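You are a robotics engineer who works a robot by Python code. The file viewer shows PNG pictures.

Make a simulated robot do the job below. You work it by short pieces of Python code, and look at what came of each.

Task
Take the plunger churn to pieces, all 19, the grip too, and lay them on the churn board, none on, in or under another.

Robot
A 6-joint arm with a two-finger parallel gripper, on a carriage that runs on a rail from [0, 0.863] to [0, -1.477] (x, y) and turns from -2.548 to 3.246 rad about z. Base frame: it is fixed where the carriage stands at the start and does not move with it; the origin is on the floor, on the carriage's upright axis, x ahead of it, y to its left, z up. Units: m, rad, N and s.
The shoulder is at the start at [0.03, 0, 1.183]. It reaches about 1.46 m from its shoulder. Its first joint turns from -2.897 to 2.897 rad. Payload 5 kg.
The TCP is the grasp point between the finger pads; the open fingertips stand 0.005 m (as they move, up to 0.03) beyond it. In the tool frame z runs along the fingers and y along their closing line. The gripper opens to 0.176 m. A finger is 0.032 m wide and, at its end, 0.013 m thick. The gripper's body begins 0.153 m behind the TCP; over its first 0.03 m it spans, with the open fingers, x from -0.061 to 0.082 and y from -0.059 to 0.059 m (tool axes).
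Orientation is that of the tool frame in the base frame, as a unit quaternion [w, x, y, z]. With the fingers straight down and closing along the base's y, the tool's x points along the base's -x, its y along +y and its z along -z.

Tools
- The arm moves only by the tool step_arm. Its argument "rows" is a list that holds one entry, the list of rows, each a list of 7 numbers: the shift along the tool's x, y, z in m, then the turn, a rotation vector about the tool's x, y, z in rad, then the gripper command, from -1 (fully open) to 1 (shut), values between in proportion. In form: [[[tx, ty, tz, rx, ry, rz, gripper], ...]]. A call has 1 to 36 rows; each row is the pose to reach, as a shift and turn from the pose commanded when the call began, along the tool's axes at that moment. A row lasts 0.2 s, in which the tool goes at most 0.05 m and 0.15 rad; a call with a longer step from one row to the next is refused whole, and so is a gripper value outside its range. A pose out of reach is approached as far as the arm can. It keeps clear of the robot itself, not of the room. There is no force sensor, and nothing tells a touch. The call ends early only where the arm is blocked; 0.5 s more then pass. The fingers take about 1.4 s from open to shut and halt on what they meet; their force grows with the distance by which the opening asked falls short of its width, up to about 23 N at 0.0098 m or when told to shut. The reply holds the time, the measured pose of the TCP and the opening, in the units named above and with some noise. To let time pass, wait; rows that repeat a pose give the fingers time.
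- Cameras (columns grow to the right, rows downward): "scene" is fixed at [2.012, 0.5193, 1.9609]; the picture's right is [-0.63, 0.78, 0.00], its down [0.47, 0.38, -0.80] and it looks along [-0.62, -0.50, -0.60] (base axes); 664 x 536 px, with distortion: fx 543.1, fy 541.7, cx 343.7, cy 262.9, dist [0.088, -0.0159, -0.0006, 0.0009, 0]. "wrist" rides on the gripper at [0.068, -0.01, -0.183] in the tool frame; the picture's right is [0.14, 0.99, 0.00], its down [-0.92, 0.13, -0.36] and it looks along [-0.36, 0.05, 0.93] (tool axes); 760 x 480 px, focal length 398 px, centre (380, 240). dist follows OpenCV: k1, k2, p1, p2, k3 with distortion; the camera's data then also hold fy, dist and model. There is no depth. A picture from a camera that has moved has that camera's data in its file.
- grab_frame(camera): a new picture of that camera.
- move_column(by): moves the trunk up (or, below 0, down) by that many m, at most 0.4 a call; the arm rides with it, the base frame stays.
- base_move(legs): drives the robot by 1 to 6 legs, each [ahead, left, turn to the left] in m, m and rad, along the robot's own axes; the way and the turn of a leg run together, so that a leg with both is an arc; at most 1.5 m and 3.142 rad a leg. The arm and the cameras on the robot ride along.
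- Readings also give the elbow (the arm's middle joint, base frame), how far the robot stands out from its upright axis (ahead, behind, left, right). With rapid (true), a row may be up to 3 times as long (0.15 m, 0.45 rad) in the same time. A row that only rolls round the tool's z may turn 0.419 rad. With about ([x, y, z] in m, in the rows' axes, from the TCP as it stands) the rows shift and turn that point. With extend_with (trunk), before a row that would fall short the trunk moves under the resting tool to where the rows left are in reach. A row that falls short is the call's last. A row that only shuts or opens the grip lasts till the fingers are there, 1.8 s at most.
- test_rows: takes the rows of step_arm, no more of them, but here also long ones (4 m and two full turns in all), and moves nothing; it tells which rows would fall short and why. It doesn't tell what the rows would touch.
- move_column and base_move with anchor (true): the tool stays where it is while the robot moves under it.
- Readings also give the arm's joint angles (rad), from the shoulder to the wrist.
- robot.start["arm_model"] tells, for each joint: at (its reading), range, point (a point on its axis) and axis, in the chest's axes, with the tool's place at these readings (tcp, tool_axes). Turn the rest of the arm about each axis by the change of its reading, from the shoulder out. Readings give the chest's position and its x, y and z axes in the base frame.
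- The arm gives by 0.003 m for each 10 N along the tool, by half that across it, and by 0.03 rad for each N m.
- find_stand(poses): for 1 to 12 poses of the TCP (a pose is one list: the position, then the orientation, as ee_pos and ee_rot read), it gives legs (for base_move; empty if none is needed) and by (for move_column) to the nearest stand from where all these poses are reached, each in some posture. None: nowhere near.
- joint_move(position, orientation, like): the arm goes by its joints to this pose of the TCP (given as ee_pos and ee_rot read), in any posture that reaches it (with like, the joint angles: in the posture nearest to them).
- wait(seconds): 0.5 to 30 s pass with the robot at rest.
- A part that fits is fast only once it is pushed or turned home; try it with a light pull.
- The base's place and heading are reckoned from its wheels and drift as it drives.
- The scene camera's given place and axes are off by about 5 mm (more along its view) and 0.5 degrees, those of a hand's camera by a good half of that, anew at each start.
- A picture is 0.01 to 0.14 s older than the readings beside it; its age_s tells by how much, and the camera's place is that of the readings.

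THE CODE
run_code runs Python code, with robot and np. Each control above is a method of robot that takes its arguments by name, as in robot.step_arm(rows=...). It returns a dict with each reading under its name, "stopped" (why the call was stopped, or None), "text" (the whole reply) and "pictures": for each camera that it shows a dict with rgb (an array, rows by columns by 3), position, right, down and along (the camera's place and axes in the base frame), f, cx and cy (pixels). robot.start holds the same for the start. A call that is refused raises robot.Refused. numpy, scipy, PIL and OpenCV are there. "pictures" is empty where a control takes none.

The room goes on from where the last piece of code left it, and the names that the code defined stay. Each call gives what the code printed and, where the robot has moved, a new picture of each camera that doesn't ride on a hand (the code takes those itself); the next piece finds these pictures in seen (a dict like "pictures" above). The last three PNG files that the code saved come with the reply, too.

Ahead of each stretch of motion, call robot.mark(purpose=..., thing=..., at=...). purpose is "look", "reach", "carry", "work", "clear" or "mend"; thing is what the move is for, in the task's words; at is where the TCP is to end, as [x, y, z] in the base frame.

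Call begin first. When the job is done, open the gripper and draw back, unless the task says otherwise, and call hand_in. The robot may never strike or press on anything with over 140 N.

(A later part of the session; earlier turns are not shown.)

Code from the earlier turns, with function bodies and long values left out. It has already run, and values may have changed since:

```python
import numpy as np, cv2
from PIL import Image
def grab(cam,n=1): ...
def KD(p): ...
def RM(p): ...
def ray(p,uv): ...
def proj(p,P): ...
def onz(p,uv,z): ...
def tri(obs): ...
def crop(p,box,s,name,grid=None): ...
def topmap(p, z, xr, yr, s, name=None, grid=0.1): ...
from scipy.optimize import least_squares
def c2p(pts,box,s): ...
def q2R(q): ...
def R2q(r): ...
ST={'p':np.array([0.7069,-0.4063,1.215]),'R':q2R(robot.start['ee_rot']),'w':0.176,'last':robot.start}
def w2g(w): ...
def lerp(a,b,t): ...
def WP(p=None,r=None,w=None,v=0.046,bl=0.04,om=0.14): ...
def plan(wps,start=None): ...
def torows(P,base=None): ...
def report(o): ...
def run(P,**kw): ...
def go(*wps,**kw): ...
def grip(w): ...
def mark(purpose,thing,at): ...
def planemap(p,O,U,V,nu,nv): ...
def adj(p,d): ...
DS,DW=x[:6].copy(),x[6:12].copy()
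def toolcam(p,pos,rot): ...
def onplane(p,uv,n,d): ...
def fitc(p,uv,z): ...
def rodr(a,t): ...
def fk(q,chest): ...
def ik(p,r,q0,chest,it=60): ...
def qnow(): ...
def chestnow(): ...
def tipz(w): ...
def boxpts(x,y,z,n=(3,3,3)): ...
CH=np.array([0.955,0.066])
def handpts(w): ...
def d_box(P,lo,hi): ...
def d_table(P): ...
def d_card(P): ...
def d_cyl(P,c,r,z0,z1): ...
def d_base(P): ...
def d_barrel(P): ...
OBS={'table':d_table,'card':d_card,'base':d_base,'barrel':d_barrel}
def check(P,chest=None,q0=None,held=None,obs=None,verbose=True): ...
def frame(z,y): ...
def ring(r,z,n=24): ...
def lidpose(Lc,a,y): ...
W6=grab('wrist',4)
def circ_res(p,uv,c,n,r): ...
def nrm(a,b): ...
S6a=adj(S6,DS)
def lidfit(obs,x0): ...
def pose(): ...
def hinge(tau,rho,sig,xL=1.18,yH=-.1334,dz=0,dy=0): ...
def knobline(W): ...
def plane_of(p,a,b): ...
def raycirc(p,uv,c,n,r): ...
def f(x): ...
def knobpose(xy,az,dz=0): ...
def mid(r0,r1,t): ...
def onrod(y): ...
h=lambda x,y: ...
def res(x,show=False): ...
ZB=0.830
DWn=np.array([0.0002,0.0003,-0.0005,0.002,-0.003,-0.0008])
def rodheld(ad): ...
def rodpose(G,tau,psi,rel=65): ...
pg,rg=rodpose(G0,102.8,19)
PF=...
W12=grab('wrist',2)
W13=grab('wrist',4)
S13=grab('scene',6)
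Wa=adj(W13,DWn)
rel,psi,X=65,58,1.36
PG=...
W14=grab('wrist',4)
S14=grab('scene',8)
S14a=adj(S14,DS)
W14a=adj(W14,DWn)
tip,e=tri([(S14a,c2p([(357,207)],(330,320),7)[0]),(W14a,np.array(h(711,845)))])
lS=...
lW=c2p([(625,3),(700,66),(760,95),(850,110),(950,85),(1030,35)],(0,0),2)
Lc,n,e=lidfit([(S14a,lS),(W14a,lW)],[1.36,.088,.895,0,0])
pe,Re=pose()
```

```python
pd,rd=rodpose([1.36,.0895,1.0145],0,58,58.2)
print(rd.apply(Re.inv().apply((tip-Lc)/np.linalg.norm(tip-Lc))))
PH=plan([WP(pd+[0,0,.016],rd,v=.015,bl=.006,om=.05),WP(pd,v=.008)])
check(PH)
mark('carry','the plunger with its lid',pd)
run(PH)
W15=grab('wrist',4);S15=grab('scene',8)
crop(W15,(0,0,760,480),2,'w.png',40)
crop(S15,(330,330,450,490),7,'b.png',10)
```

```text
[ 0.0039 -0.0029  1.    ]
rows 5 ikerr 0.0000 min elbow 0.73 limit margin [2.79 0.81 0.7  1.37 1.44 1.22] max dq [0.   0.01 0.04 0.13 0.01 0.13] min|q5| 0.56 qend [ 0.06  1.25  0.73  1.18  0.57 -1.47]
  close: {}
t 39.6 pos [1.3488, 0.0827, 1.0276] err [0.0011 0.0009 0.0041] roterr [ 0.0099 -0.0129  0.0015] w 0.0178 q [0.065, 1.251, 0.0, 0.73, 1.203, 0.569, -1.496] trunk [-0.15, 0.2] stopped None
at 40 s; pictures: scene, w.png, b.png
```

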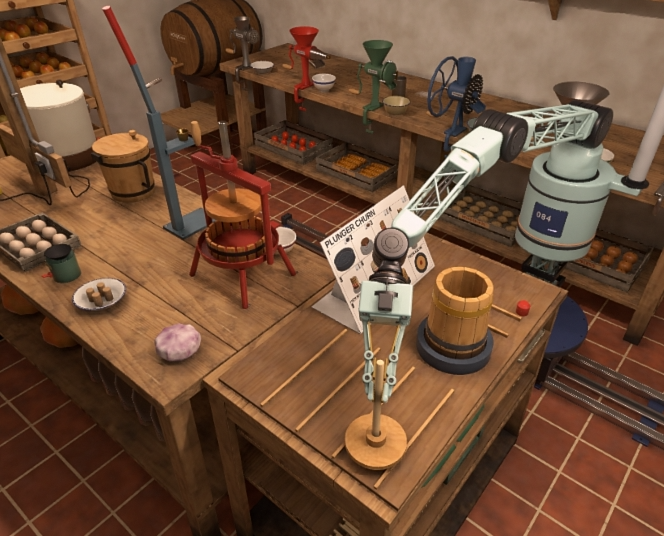

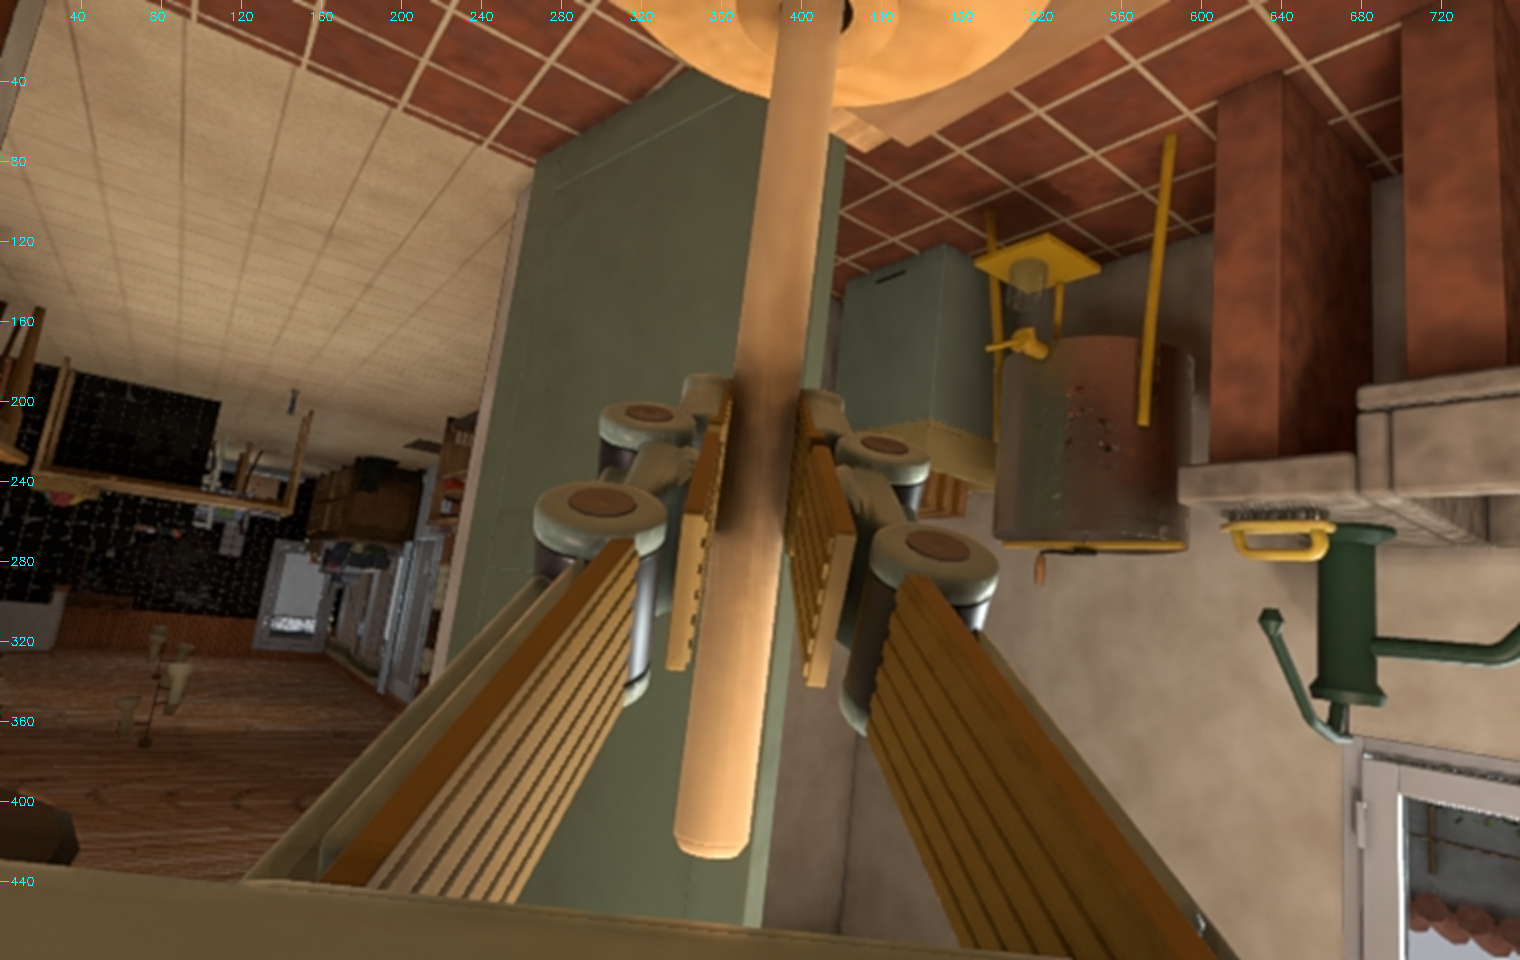

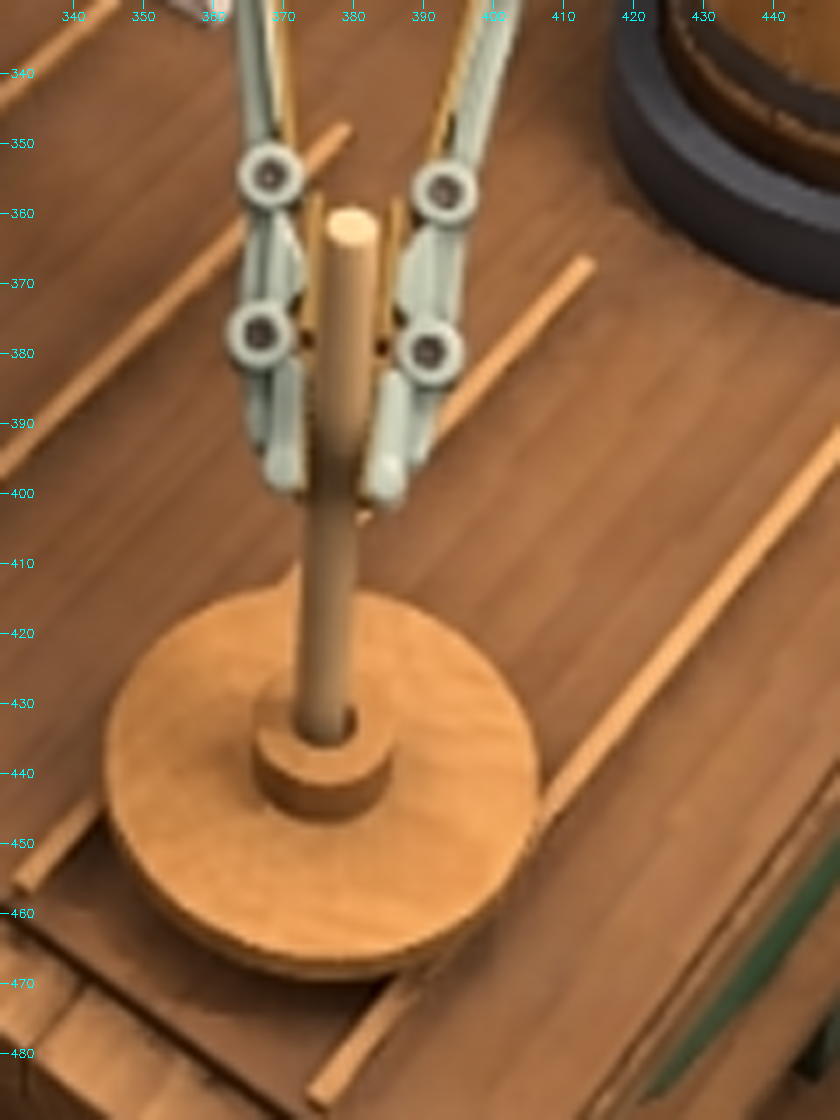

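```python
mark('clear','the plunger',ST['p'])
grip(.072)
W16=grab('wrist',6);S16=grab('scene',10)
crop(W16,(200,0,560,480),2,'w.png',40)
crop(S16,(330,330,450,490),7,'b.png',10)
```

```text
t 40.8 pos [1.3483, 0.0815, 1.0239] err [ 0.0006 -0.0003  0.0004] roterr [-0.0045  0.0015  0.003 ] w 0.0726 q [0.063, 1.251, 0.0, 0.728, 1.164, 0.567, -1.466] trunk [-0.15, 0.2] stopped None
at 41 s; pictures: scene, w.png, b.png
```

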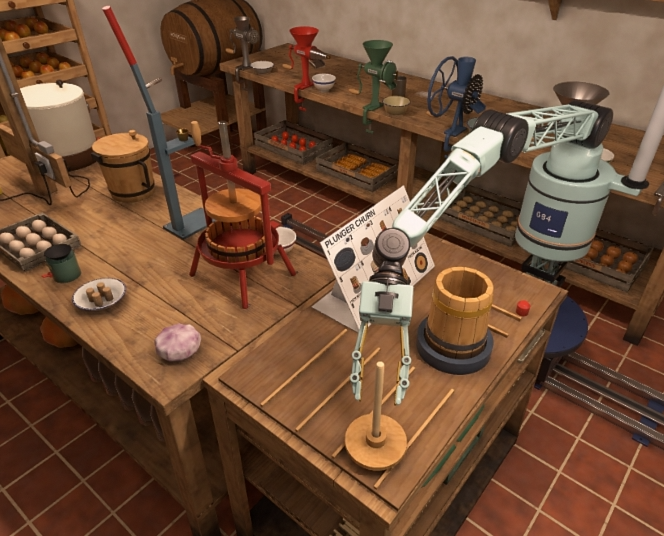

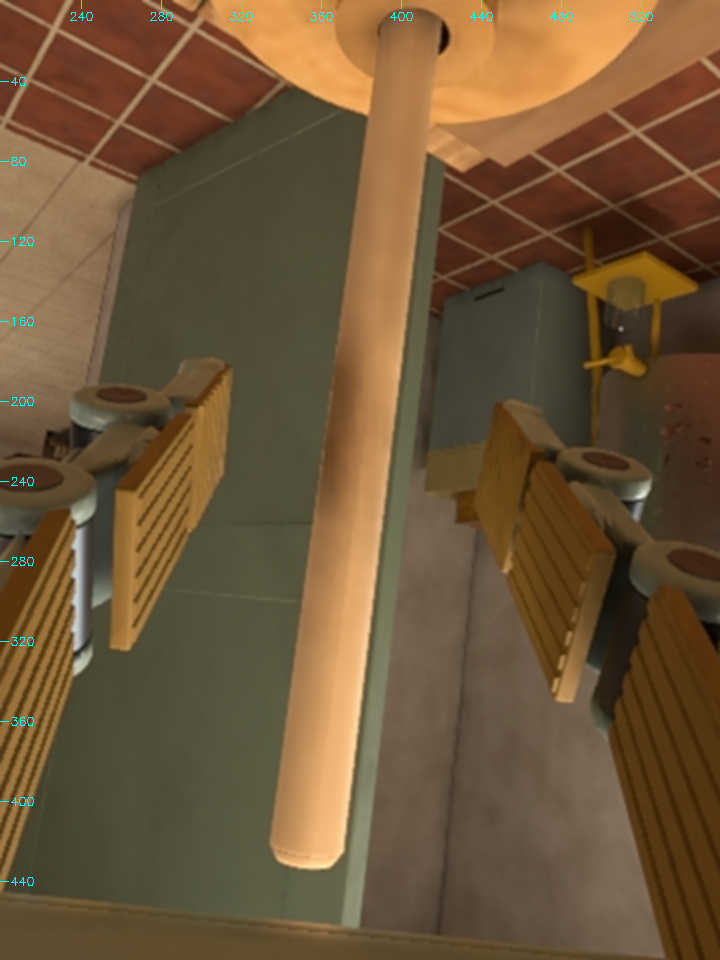

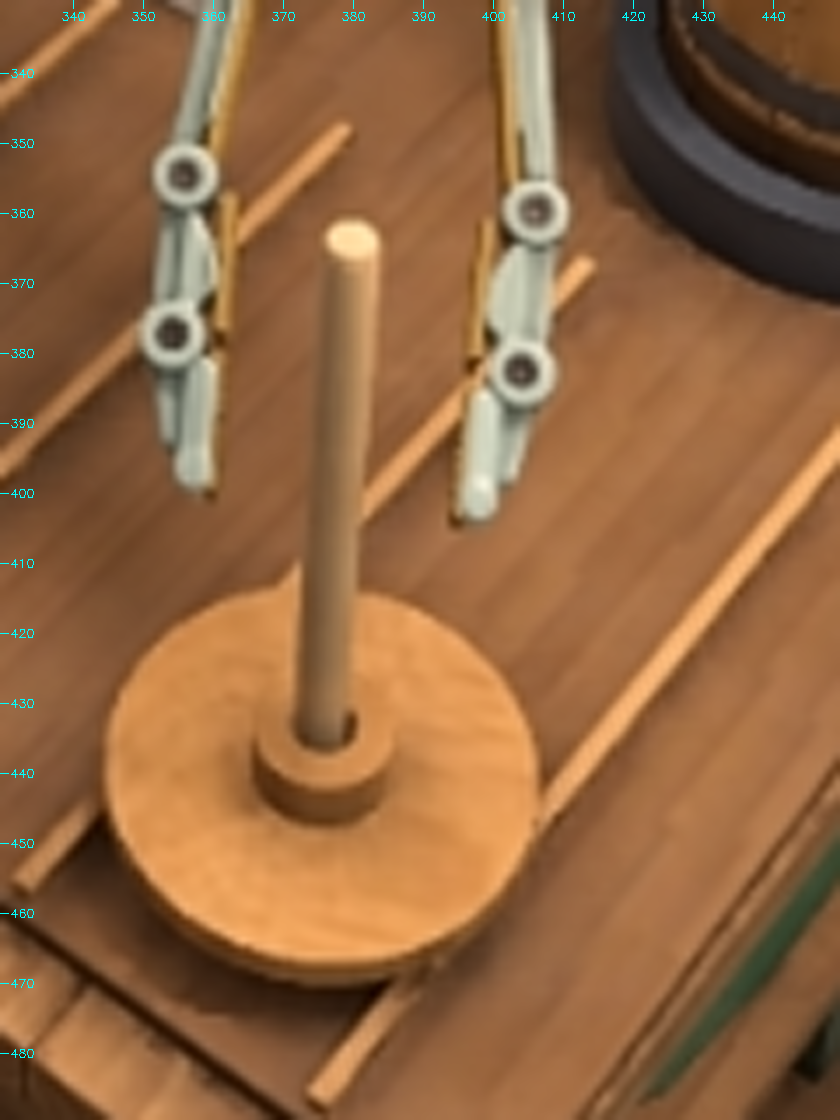

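```python
S16a=adj(S16,DS);W16a=adj(W16,DWn)
tip,e=tri([(S16a,c2p([(352,240)],(330,330),7)[0]),(W16a,c2p([(307,855)],(200,0),2)[0])]);print('tip',tip,e)
lS=c2p([(104,765),(130,680),(200,610),(275,587),(370,592),(470,645),(540,785),(500,895),(420,950),(325,966),(200,928),(125,850)],(330,330),7)
lW=c2p([(215,25),(280,85),(360,118),(460,123),(560,92),(630,38)],(200,0),2)
Lc,n,e=lidfit([(S16a,lS),(W16a,lW)],[1.36,.088,.865,0,0]);print(Lc,n,e)
bS=c2p([(254,745),(275,775),(322,787),(370,772),(393,735)],(330,330),7);bW=c2p([(337,20),(350,62),(440,85),(480,68),(495,32)],(200,0),2)
o=least_squares(lambda x:np.r_[circ_res(S16a,bS,x,n,.024),circ_res(W16a,bW,x,n,.024)],Lc+[0,0,.02]);print('boss top',o.x,np.abs(o.fun).max())
def tiltframe(az,tilt,flip=False):
    a,t=np.radians([az,tilt]);hh=np.array([np.cos(a),np.sin(a),0]);z=hh*np.sin(t)+np.array([0,0,-np.cos(t)])
    return frame(z,np.cross([0,0,1],hh)*(-1 if flip else 1))
print(np.degrees((tiltframe(32,58.2).inv()*ST['R']).magnitude()))
```

```text
tip [1.3636 0.0917 1.1175] [array([-0.1, -0. ]), array([0.5, 0.1])]
[1.3641 0.0938 0.8629] [-0.0281  0.029   0.9992] 0.0021590242934595716
boss top [1.3637 0.0929 0.8844] 0.0014205412290360549
0.0
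at 41 s; pictures: none, as the robot has not moved
```

```python
def hv(az): return np.array([np.cos(np.radians(az)),np.sin(np.radians(az)),0])
def lidg(xy,ztop,az): return np.array([xy[0],xy[1],ztop+.0345])-.0075*hv(az),tiltframe(az,55)
RD=(1.3630,.0915)
pl,rl=lidg(RD,.8635,32)
PI=plan([WP(pl+[0,0,.03],rl,bl=.01),WP(pl,v=.018)])
Q,m,e=check(PI)
LIDH=rl.inv().apply(np.vstack([ring(.073,0),ring(.073,-.009),ring(.054,-.015)])+[RD[0],RD[1],.8635]-pl)
pe_,re_=lidg((1.36,-.149),.846,6)
PJ=plan([WP(pl+[0,0,.03],v=.02,bl=0),WP(pl+[0,0,.235],v=.04,bl=0),WP(pl+[0,0,.30],v=.03,bl=.015),WP(*lidg((1.355,-.03),1.16,20),bl=.04),WP(pe_+[0,0,.06],re_,bl=.03),WP(pe_,v=.015)],(pl,rl,0))
OBS2=dict(OBS,rod=lambda P:d_cyl(P,RD,.009,ZB,1.118))
Q2,m,e=check(PJ,q0=Q[-1],held=LIDH,obs=OBS2)
mark('reach','the lid',pl)
run(PI); grip(0)
W17=grab('wrist',4);S17=grab('scene',6)
crop(W17,(0,0,760,480),2,'w.png',40)
crop(S17,(330,330,450,490),7,'b.png',10)
```

```text
rows 5 ikerr 0.0000 min elbow 0.57 limit margin [2.8  0.64 0.54 1.7  1.44 1.54] max dq [0.   0.05 0.06 0.05 0.   0.04] min|q5| 0.56 qend [ 0.05  1.42  0.57  1.08  0.56 -1.39]
  close: {'arm-barrel': (0.011, 4)}
rows 22 ikerr 0.0000 min elbow 0.43 limit margin [2.69 0.64 0.4  1.59 1.23 1.58] max dq [0.02 0.05 0.1  0.07 0.08 0.07] min|q5| 0.23 qend [ 0.17  1.35  0.78  1.27  0.23 -1.42]
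  close: {'fing-table': (0.021, 21), 'fing-rod': (-0.009, 0), 'arm-barrel': (0.019, 0), 'held-table': (0.001, 21), 'held-rod': (0.031, 9)}
t 42.2 pos [1.3586, 0.0881, 0.897] err [ 0.002   0.0006 -0.001 ] roterr [ 0.0013 -0.0014 -0.0033] w 0.0726 q [0.052, 1.421, 0.0, 0.564, 1.075, 0.564, -1.381] trunk [-0.15, 0.2] stopped None
t 43.4 pos [1.3584, 0.088, 0.8969] err [ 0.0018  0.0005 -0.0011] roterr [ 0.0004 -0.0016 -0.0015] w 0.0461 q [0.051, 1.417, 0.0, 0.569, 1.079, 0.56, -1.386] trunk [-0.15, 0.2] stopped None
at 43 s; pictures: scene, w.png, b.png
```

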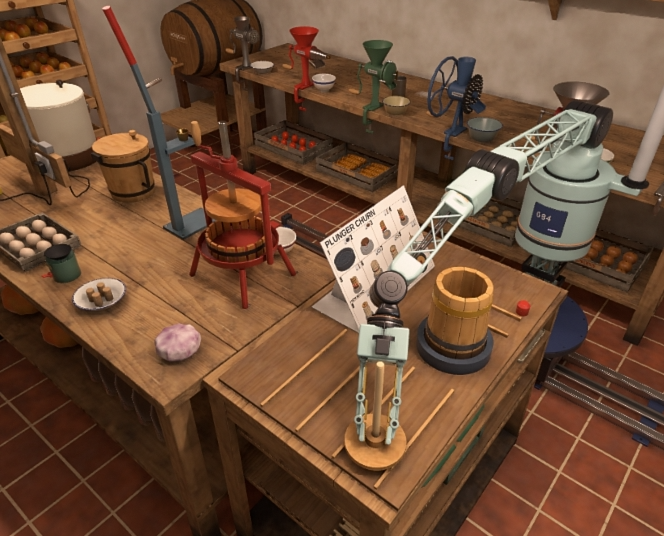

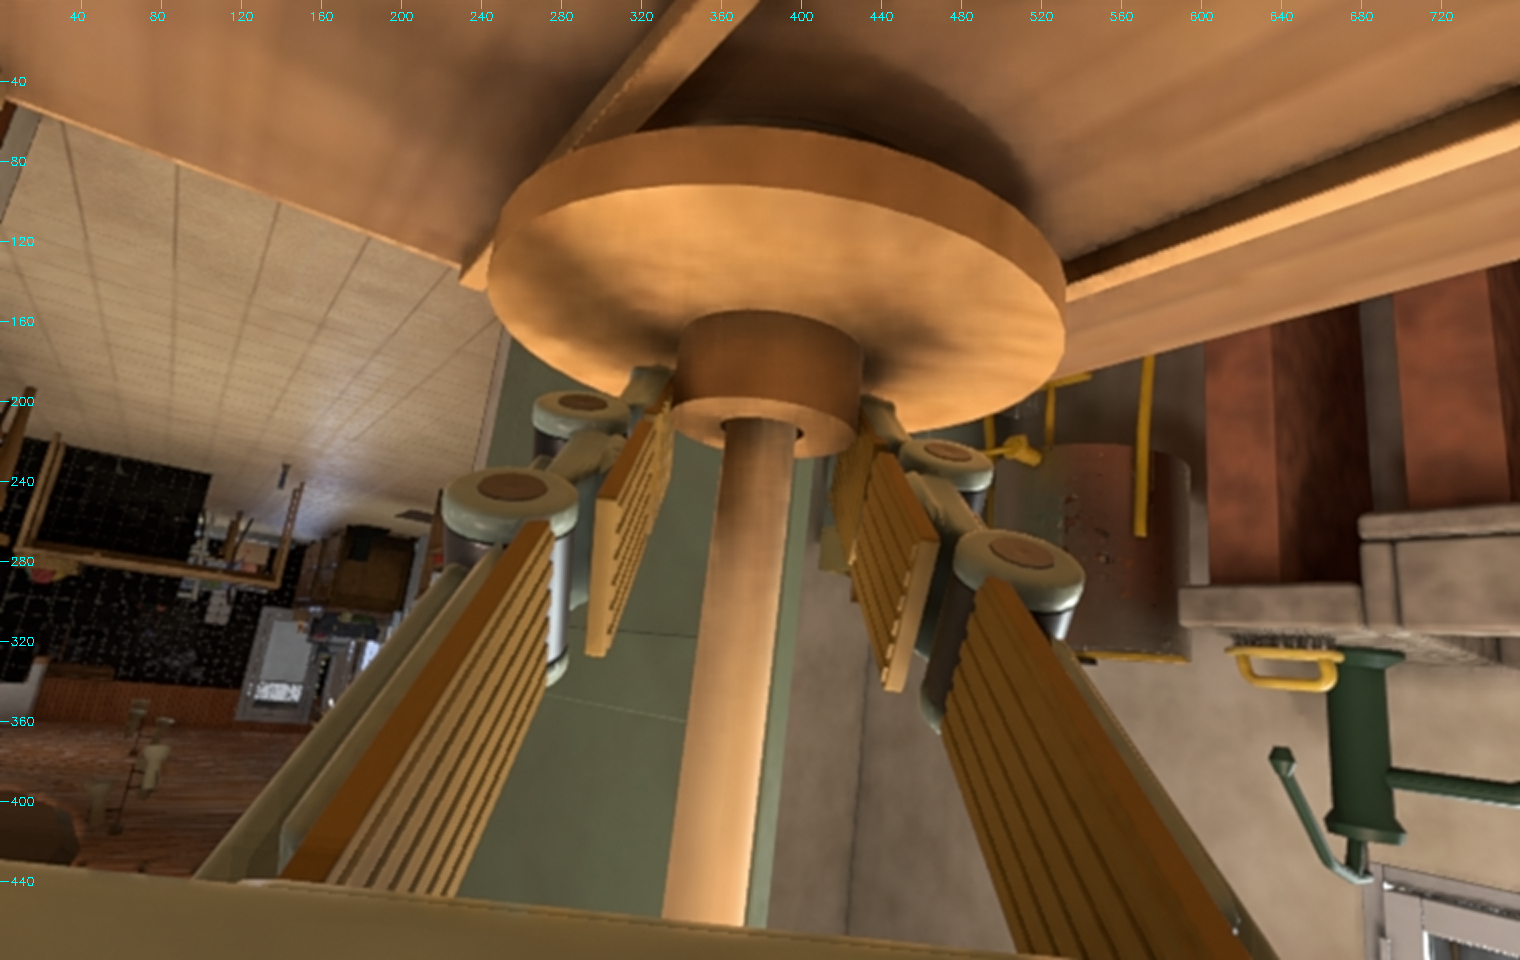

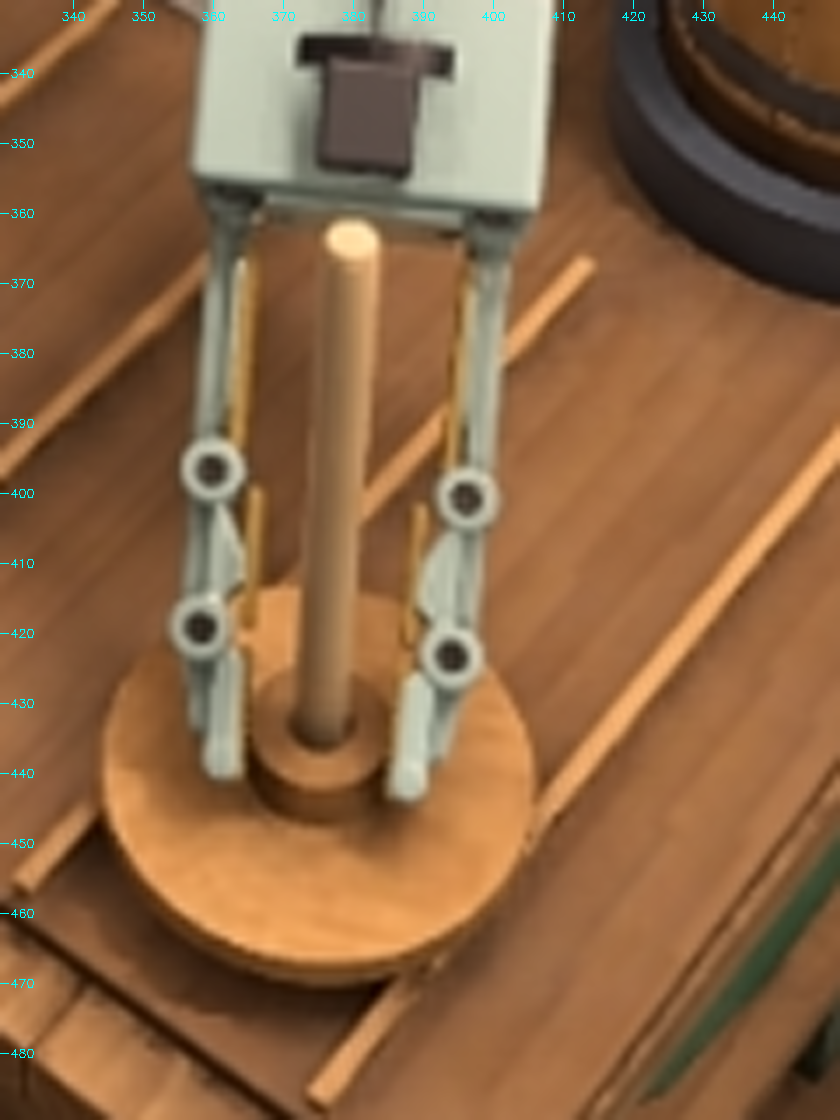

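```python
pe_,re_=lidg((1.36,-.149),.8485,6)
mark('carry','the lid',pe_)
go(WP(pl+[0.001,0,.10],v=.025))
W18=grab('wrist',3);S18=grab('scene',4)
crop(W18,(0,0,760,480),2,'w.png',40)
crop(S18,(330,330,450,490),6,'b.png',10)
```

```text
t 44.9 pos [1.3572, 0.0886, 0.999] err [-0.0004  0.0011  0.001 ] roterr [-0.0022  0.0013 -0.0019] w 0.0461 q [0.051, 1.312, 0.0, 0.602, 0.979, 0.599, -1.269] trunk [-0.15, 0.2] stopped None
at 45 s; pictures: scene, w.png, b.png
```

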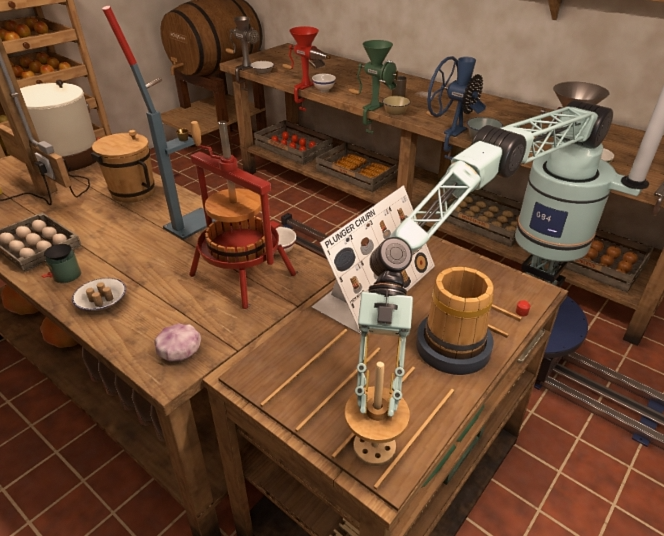

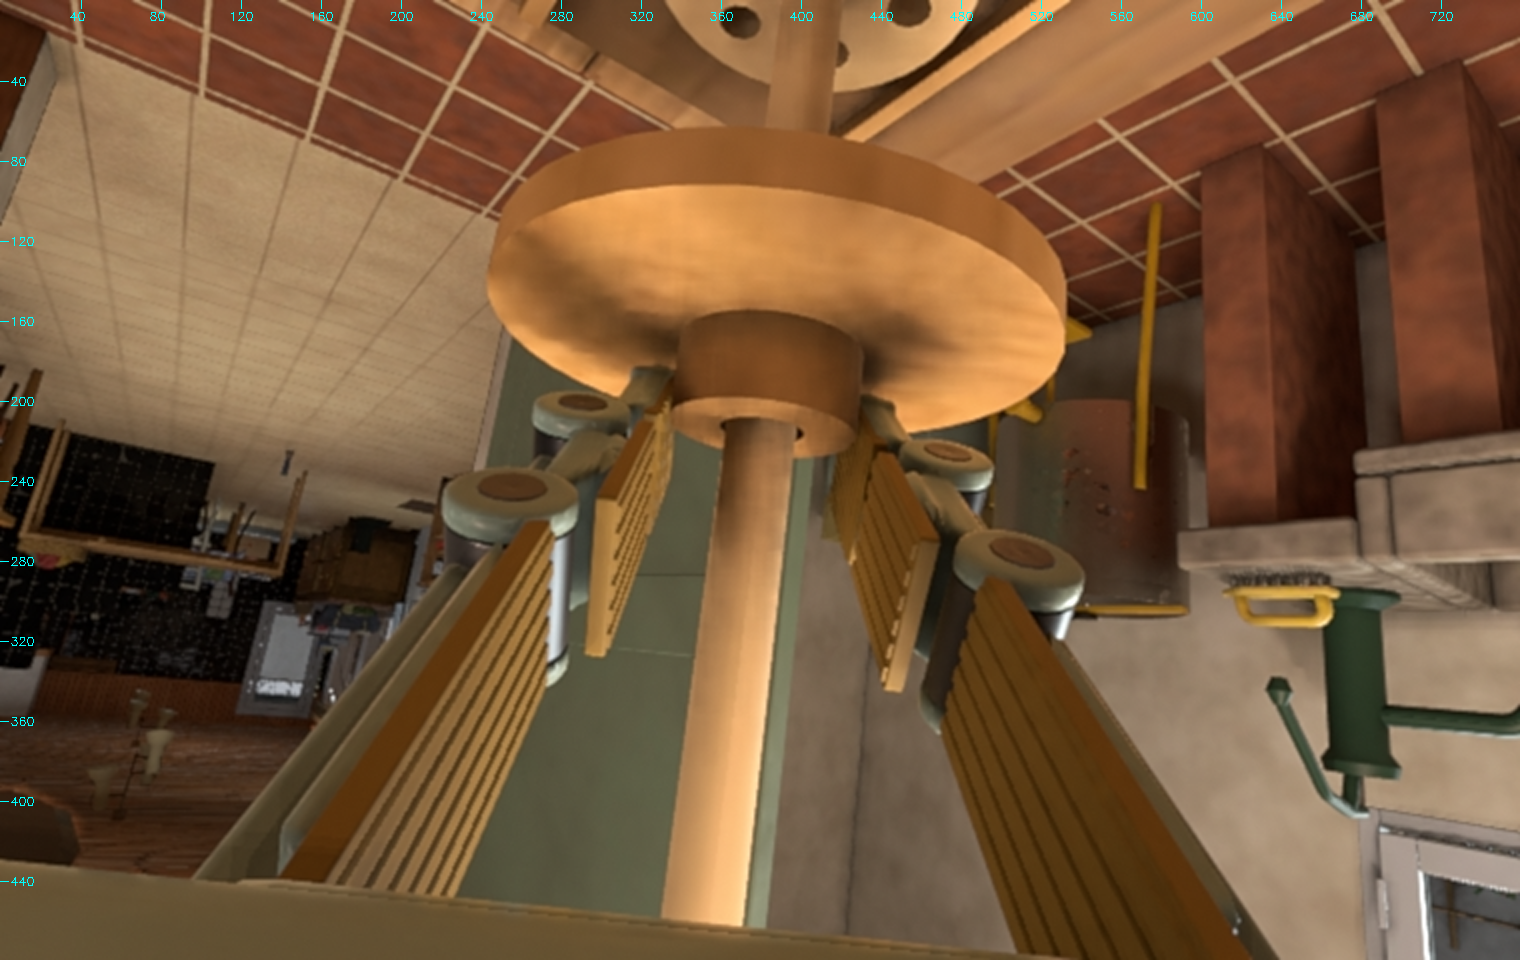

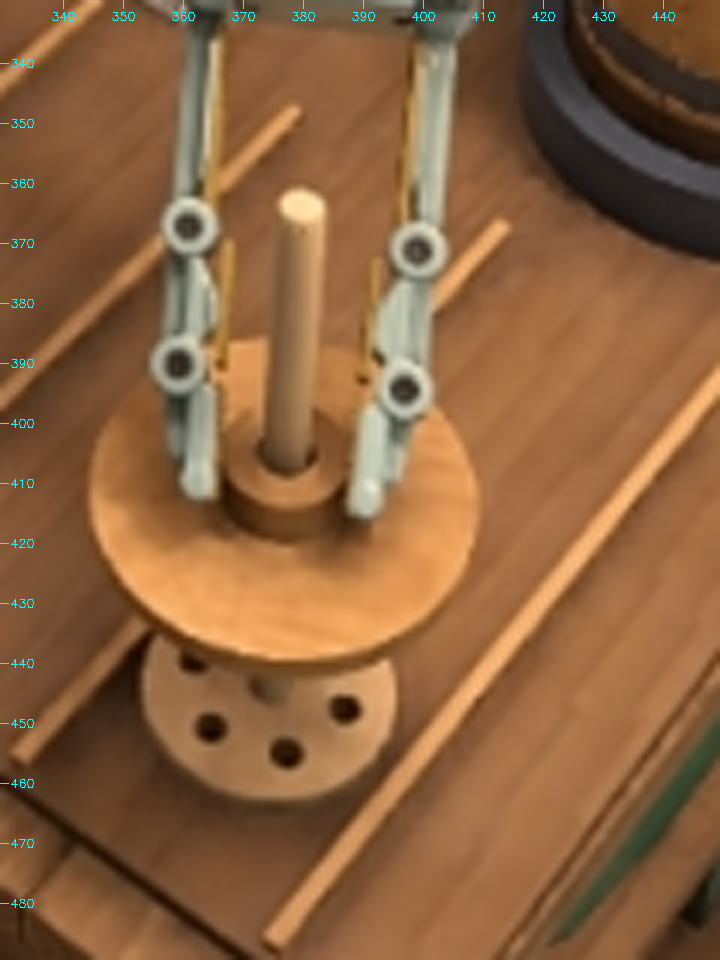

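```python
pe_,re_=lidg((1.36,-.149),.851,6)
PJ=plan([WP(pl+[.001,0,.235],v=.04,bl=0),WP(pl+[.001,0,.305],v=.035,bl=.015),WP(*lidg((1.355,-.03),1.16,20),bl=.04),WP(pe_+[0,0,.05],re_,bl=.03),WP(pe_,v=.012)])
check(PJ,held=LIDH,obs=OBS2)
run(PJ)
W19=grab('wrist',3);S19=grab('scene',4)
crop(W19,(0,0,760,480),2,'w.png',40)
crop(S19,(250,330,450,490),5,'b.png',10)
```

```text
rows 19 ikerr 0.0000 min elbow 0.41 limit margin [2.69 0.72 0.38 1.6  1.22 1.59] max dq [0.02 0.06 0.14 0.07 0.09 0.07] min|q5| 0.23 qend [ 0.17  1.34  0.79  1.26  0.23 -1.41]
  close: {'fing-table': (0.026, 18), 'fing-rod': (-0.008, 0), 'held-table': (0.006, 18), 'held-rod': (0.032, 6)}
t 49.1 pos [1.3535, -0.1456, 0.8898] err [0.001  0.0042 0.0043] roterr [ 0.0005 -0.0068 -0.0009] w 0.0461 q [0.166, 1.34, 0.0, 0.784, 1.279, 0.232, -1.428] trunk [-0.15, 0.2] stopped None
at 49 s; pictures: scene, w.png, b.png
```

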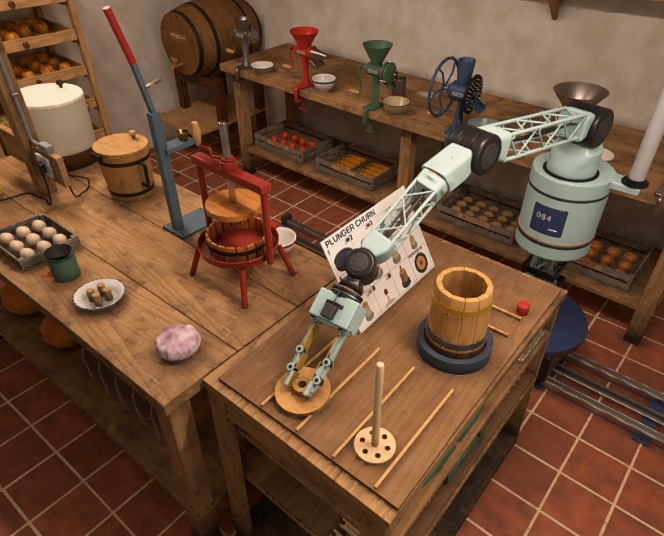

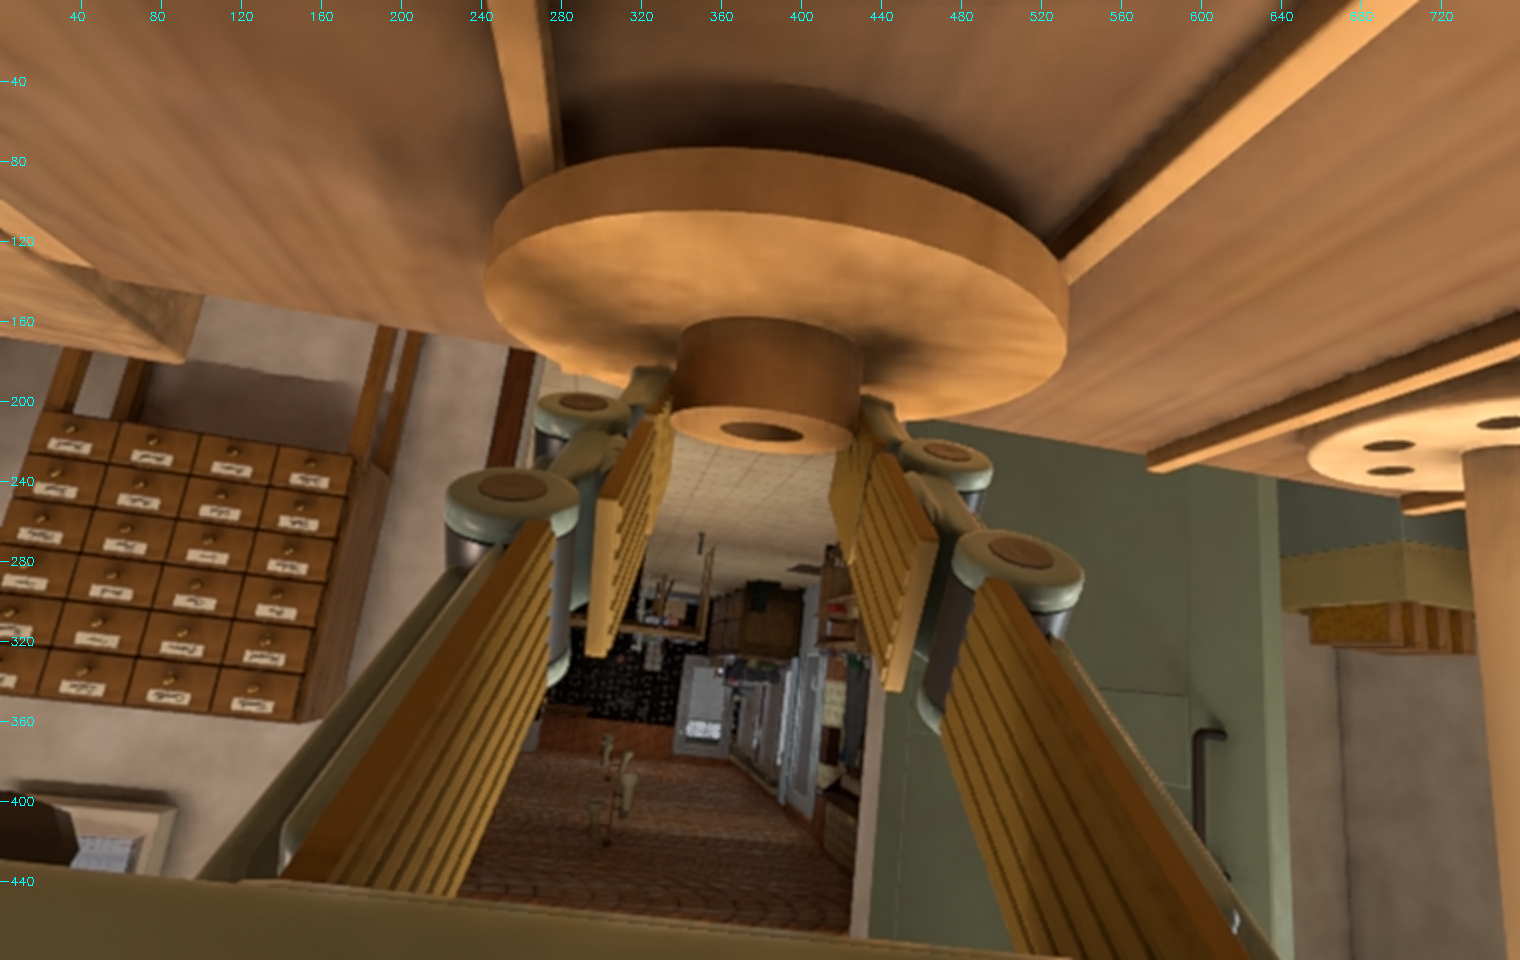

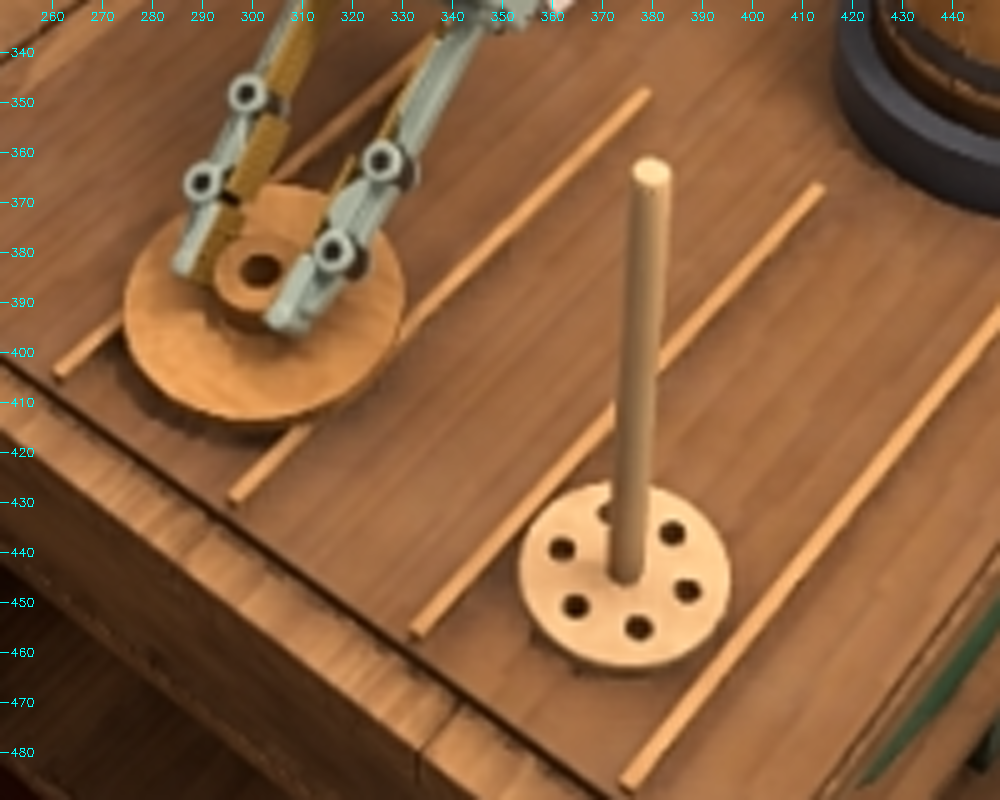

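```python
mark('clear','the lid',ST['p']+[-.02,0,.06])
grip(.066)
W20=grab('wrist',2)
ph,rh=np.array([CH[0],CH[1],1.028]),tiltframe(-8,30)
PK=plan([WP(ST['p']+[-.02,0,.07],w=.08,bl=.04,v=.04),WP([1.16,-.09,1.10],mid(ST['R'],rh,.6),w=.14,bl=.08),WP(ph+[0,0,.095],rh,w=.176,bl=.03),WP(ph,v=.025)])
OBS3=dict(OBS2);Q,m,e=check(PK,obs=OBS3)
mark('reach','the upper hoop',ph)
run(PK)
W21=grab('wrist',6);S21=grab('scene',6)
crop(W21,(0,0,760,480),2,'w.png',40)
crop(S21,(250,200,550,490),4,'b.png',20)
```

```text
t 50.0 pos [1.3537, -0.1492, 0.8838] err [ 0.0012  0.0006 -0.0017] roterr [-0.0026 -0.0024  0.0044] w 0.0656 q [0.166, 1.344, 0.0, 0.782, 1.255, 0.23, -1.408] trunk [-0.15, 0.2] stopped None
rows 17 ikerr 0.0000 min elbow 0.78 limit margin [2.69 0.72 0.75 1.55 1.7  1.54] max dq [0.04 0.08 0.11 0.3  0.03 0.33] min|q5| 0.18 qend [-0.12  0.68  1.81 -0.71  0.19  0.93]
  close: {'fing-barrel': (0.011, 16)}
t 53.8 pos [0.9549, 0.0673, 1.0266] err [-0.0001  0.0013 -0.0014] roterr [ 0.0007  0.0044 -0.0012] w 0.1746 q [-0.117, 0.681, 0.0, 1.805, -0.712, 0.197, 0.925] trunk [-0.15, 0.2] stopped None
at 54 s; pictures: scene, w.png, b.png
```

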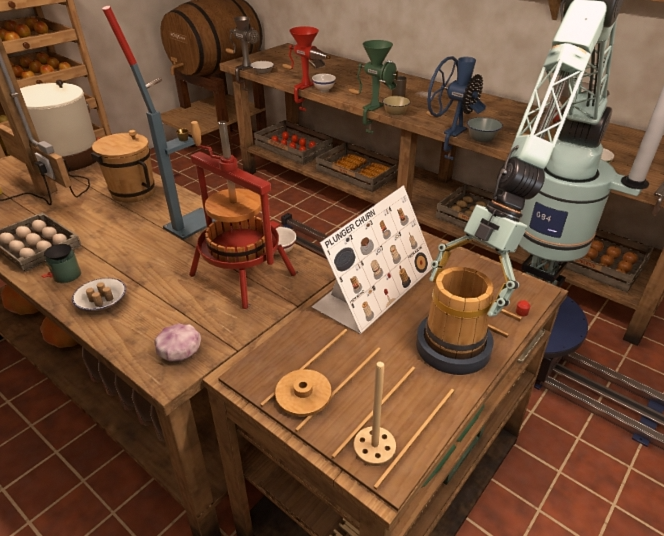

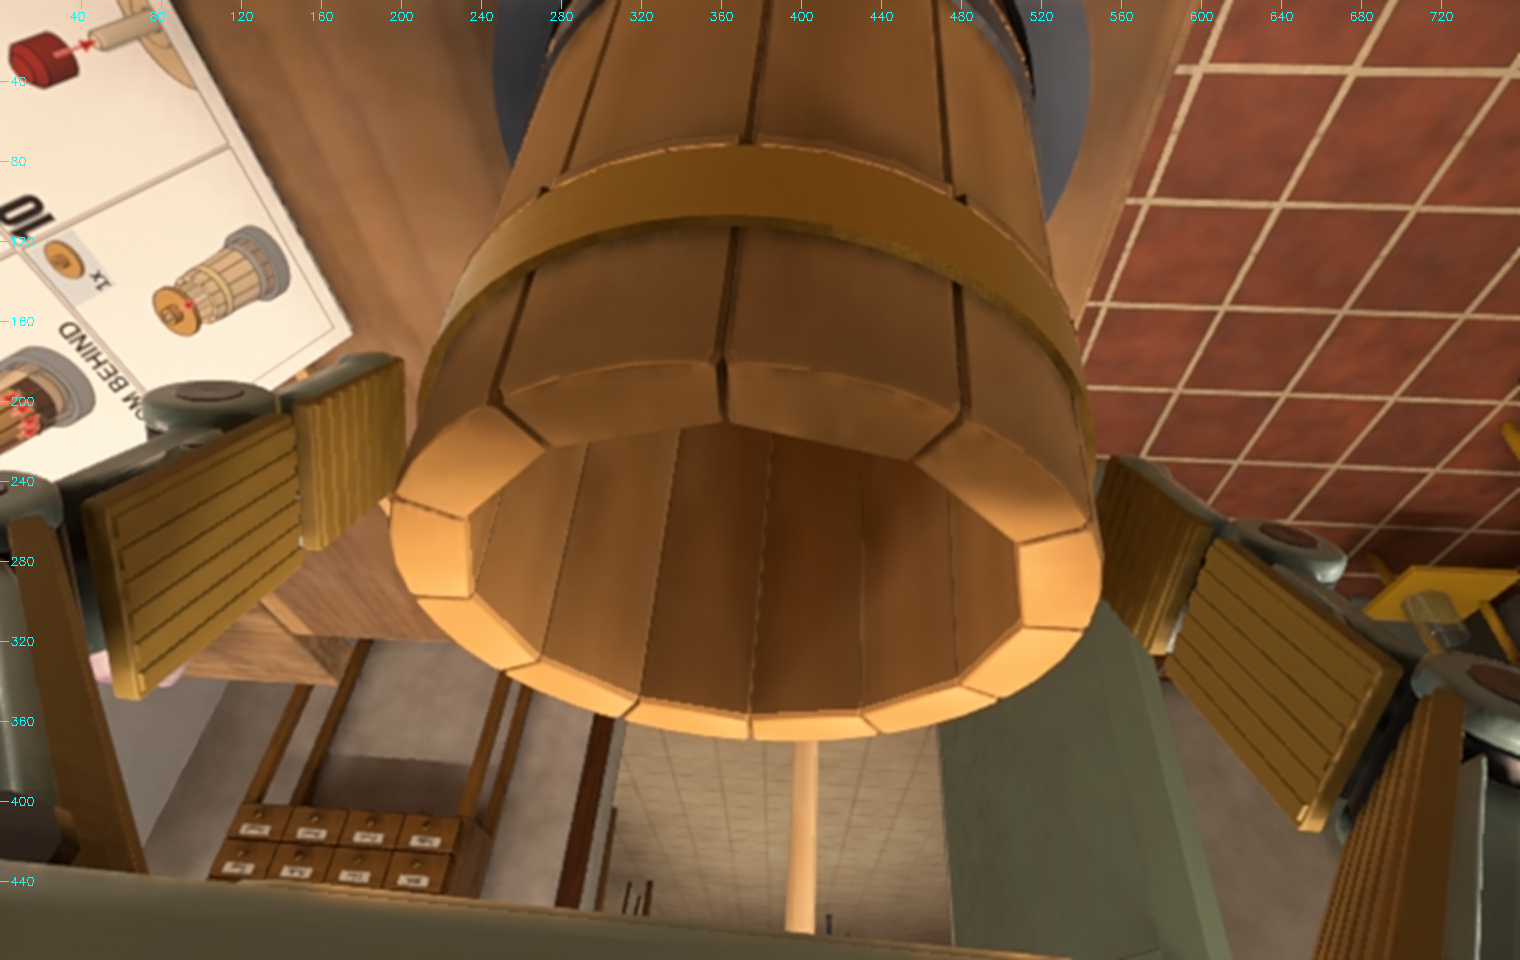

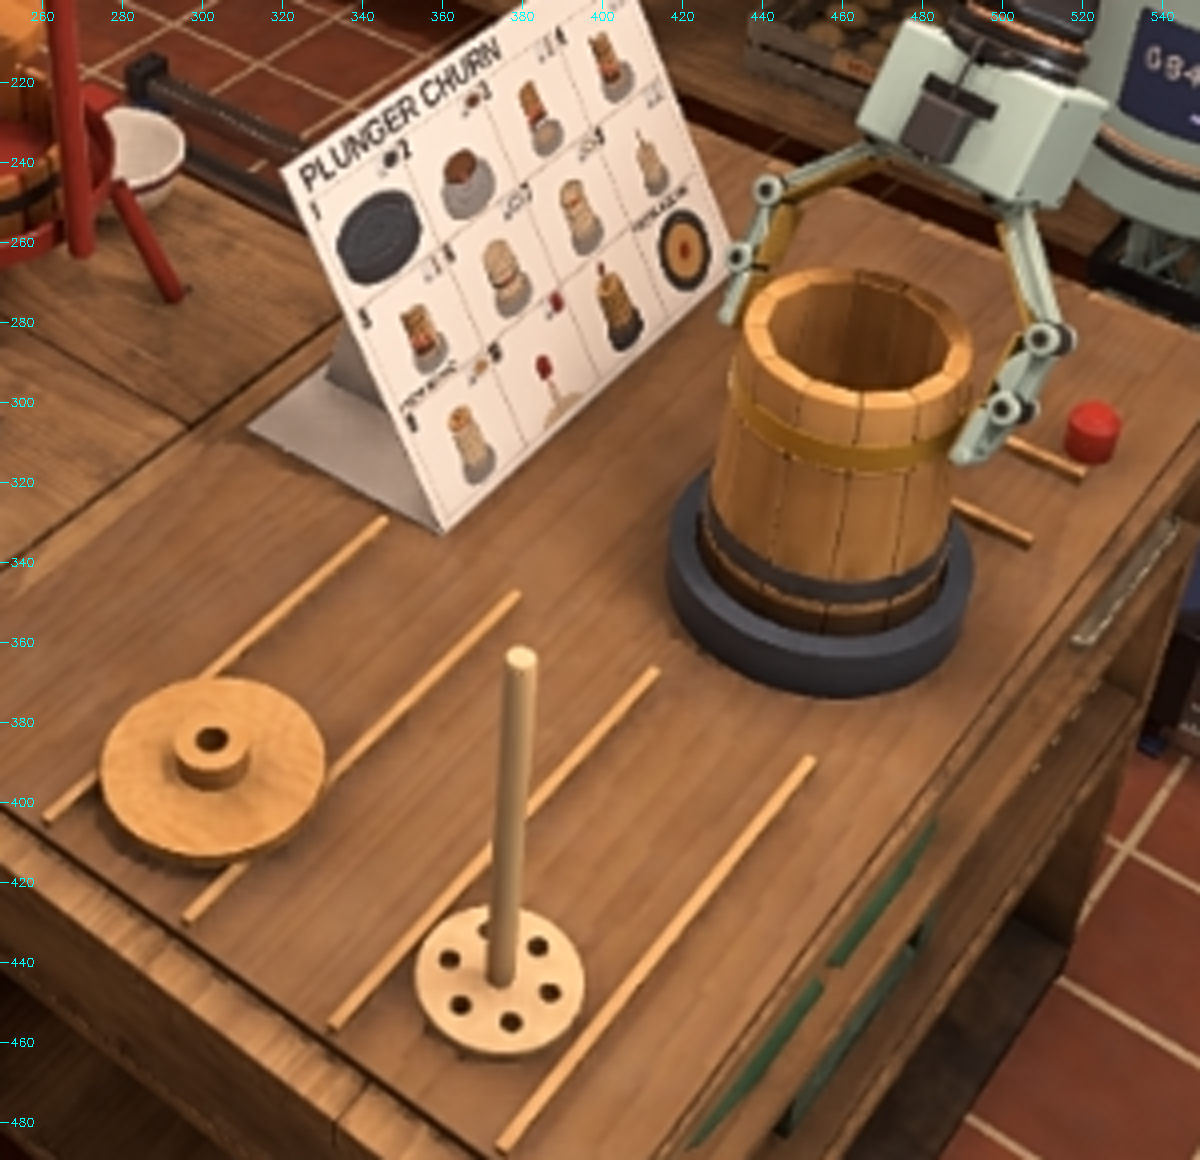

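```python
in21=c2p([(724,421),(915,459),(1018,543),(1022,627),(960,686),(864,712),(751,712),(640,697),(541,659),(472,597),(468,518),(547,448)],(0,0),2)
ou21=c2p([(721,360),(964,415),(1088,526),(1083,631),(998,699),(879,733),(751,739),(622,716),(504,672),(416,597),(394,497),(495,403)],(0,0),2)
in6=c2p([(326,260),(603,230),(866,351),(1043,590),(1091,884),(994,1158)],(500,280),6)
ou6=c2p([(279,138),(615,113),(934,260),(1159,549),(1227,906)],(500,280),6)
for nm,W,uv in(('21',W21,in21),('6',W6,in6)):
    P=onz(adj(W,DWn),uv,1.063);print(nm,np.degrees(np.arctan2(P[:,1]-CH[1],P[:,0]-CH[0])).round(1),np.hypot(*(P[:,:2]-CH).T).round(4))
def ringpts(x,r,ks): 
    a=np.radians(x[3]+30*np.array(ks));return np.c_[x[0]+r*np.cos(a),x[1]+r*np.sin(a),x[2]+0*a]
k21=[6,5,4,3,2,1,0,11,10,9,8,7];k6=[11,10,9,8,7,6]
```

```text
21 [-179.2  146.5  114.2   82.9   54.2   28.4    0.6  -27.7  -55.1  -83.7
 -114.4 -145.1] [0.0546 0.0565 0.0587 0.0622 0.0663 0.0661 0.0625 0.064  0.0641 0.0619
 0.0582 0.0562]
6 [ -61.1  -92.2 -122.2 -151.6  179.2  150.3] [0.0565 0.0584 0.0597 0.0602 0.0608 0.0614]
at 54 s; pictures: none, as the robot has not moved
```

```python
k6=[10,9,8,7,6,5]
inS=c2p([(335,190),(474,190),(612,215),(715,290),(757,383),(730,457),(635,515),(485,516),(335,480),(222,408),(203,316),(230,240)],(425,255),12)
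P=onz(S6a,inS,1.063);aS=np.degrees(np.arctan2(P[:,1]-CH[1],P[:,0]-CH[0]));kS=np.round(aS/30).astype(int);print(aS.round())
def res(x):
    A,B=adj(W21,x[6:12]),adj(W6,x[6:12])
    return np.r_[(proj(A,ringpts(x,x[4],k21))-in21).ravel(),(proj(A,ringpts(x,x[5],k21))-ou21).ravel(),
      (proj(B,ringpts(x,x[4],k6))-in6).ravel()/1.5,(proj(B,ringpts(x,x[5],k6[:5]))-ou6).ravel()/1.5,(proj(S6a,ringpts(x,x[4],kS))-inS).ravel()/2,(x[6:9]-DWn[:3])/.0007,(x[9:12]-DWn[3:])/.002]
o=least_squares(res,np.r_[.955,.066,1.06,0,.06,.074,DWn],x_scale=[.001]*3+[1]+[.001]*8);x=o.x;print(x,np.abs(o.fun).max(),np.sqrt(np.mean(o.fun**2)))
RIM=x[:6].copy();A=adj(W21,x[6:12])
def fit_rz(p,uv,c,r0,z0):
    o=least_squares(lambda y:np.hypot(*(onz(p,uv,y[1])[:,:2]-c).T)-y[0],[r0,z0],x_scale=.001);return o.x,np.abs(o.fun).max()
crop(W21,(200,50,560,250),4,'a.png',20)
print('hoop bottom',fit_rz(A,c2p([(552,192),(640,156),(748,144),(850,158),(950,194),(1030,262)],(0,0),2),x[:2],.079,1.015))
print('hoop top',fit_rz(A,c2p([(450,325),(530,260),(640,222),(740,213),(850,230),(960,277),(1050,350)],(0,0),2),x[:2],.079,1.03))
```

```text
[-119. -151.  178.  146.  115.   90.   62.   32.    2.  -28.  -58.  -86.]
[ 0.9551  0.0664  1.0666  0.2603  0.0589  0.0715  0.0003 -0.0003 -0.0001
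  0.0046 -0.0022 -0.0002] 4.001886829182581 0.9022030861456372
hoop bottom (array([0.0765, 1.0151]), np.float64(0.0004176512758393286))
hoop top (array([0.0755, 1.0361]), np.float64(0.0008022962259907757))
at 54 s; pictures: a.png
```

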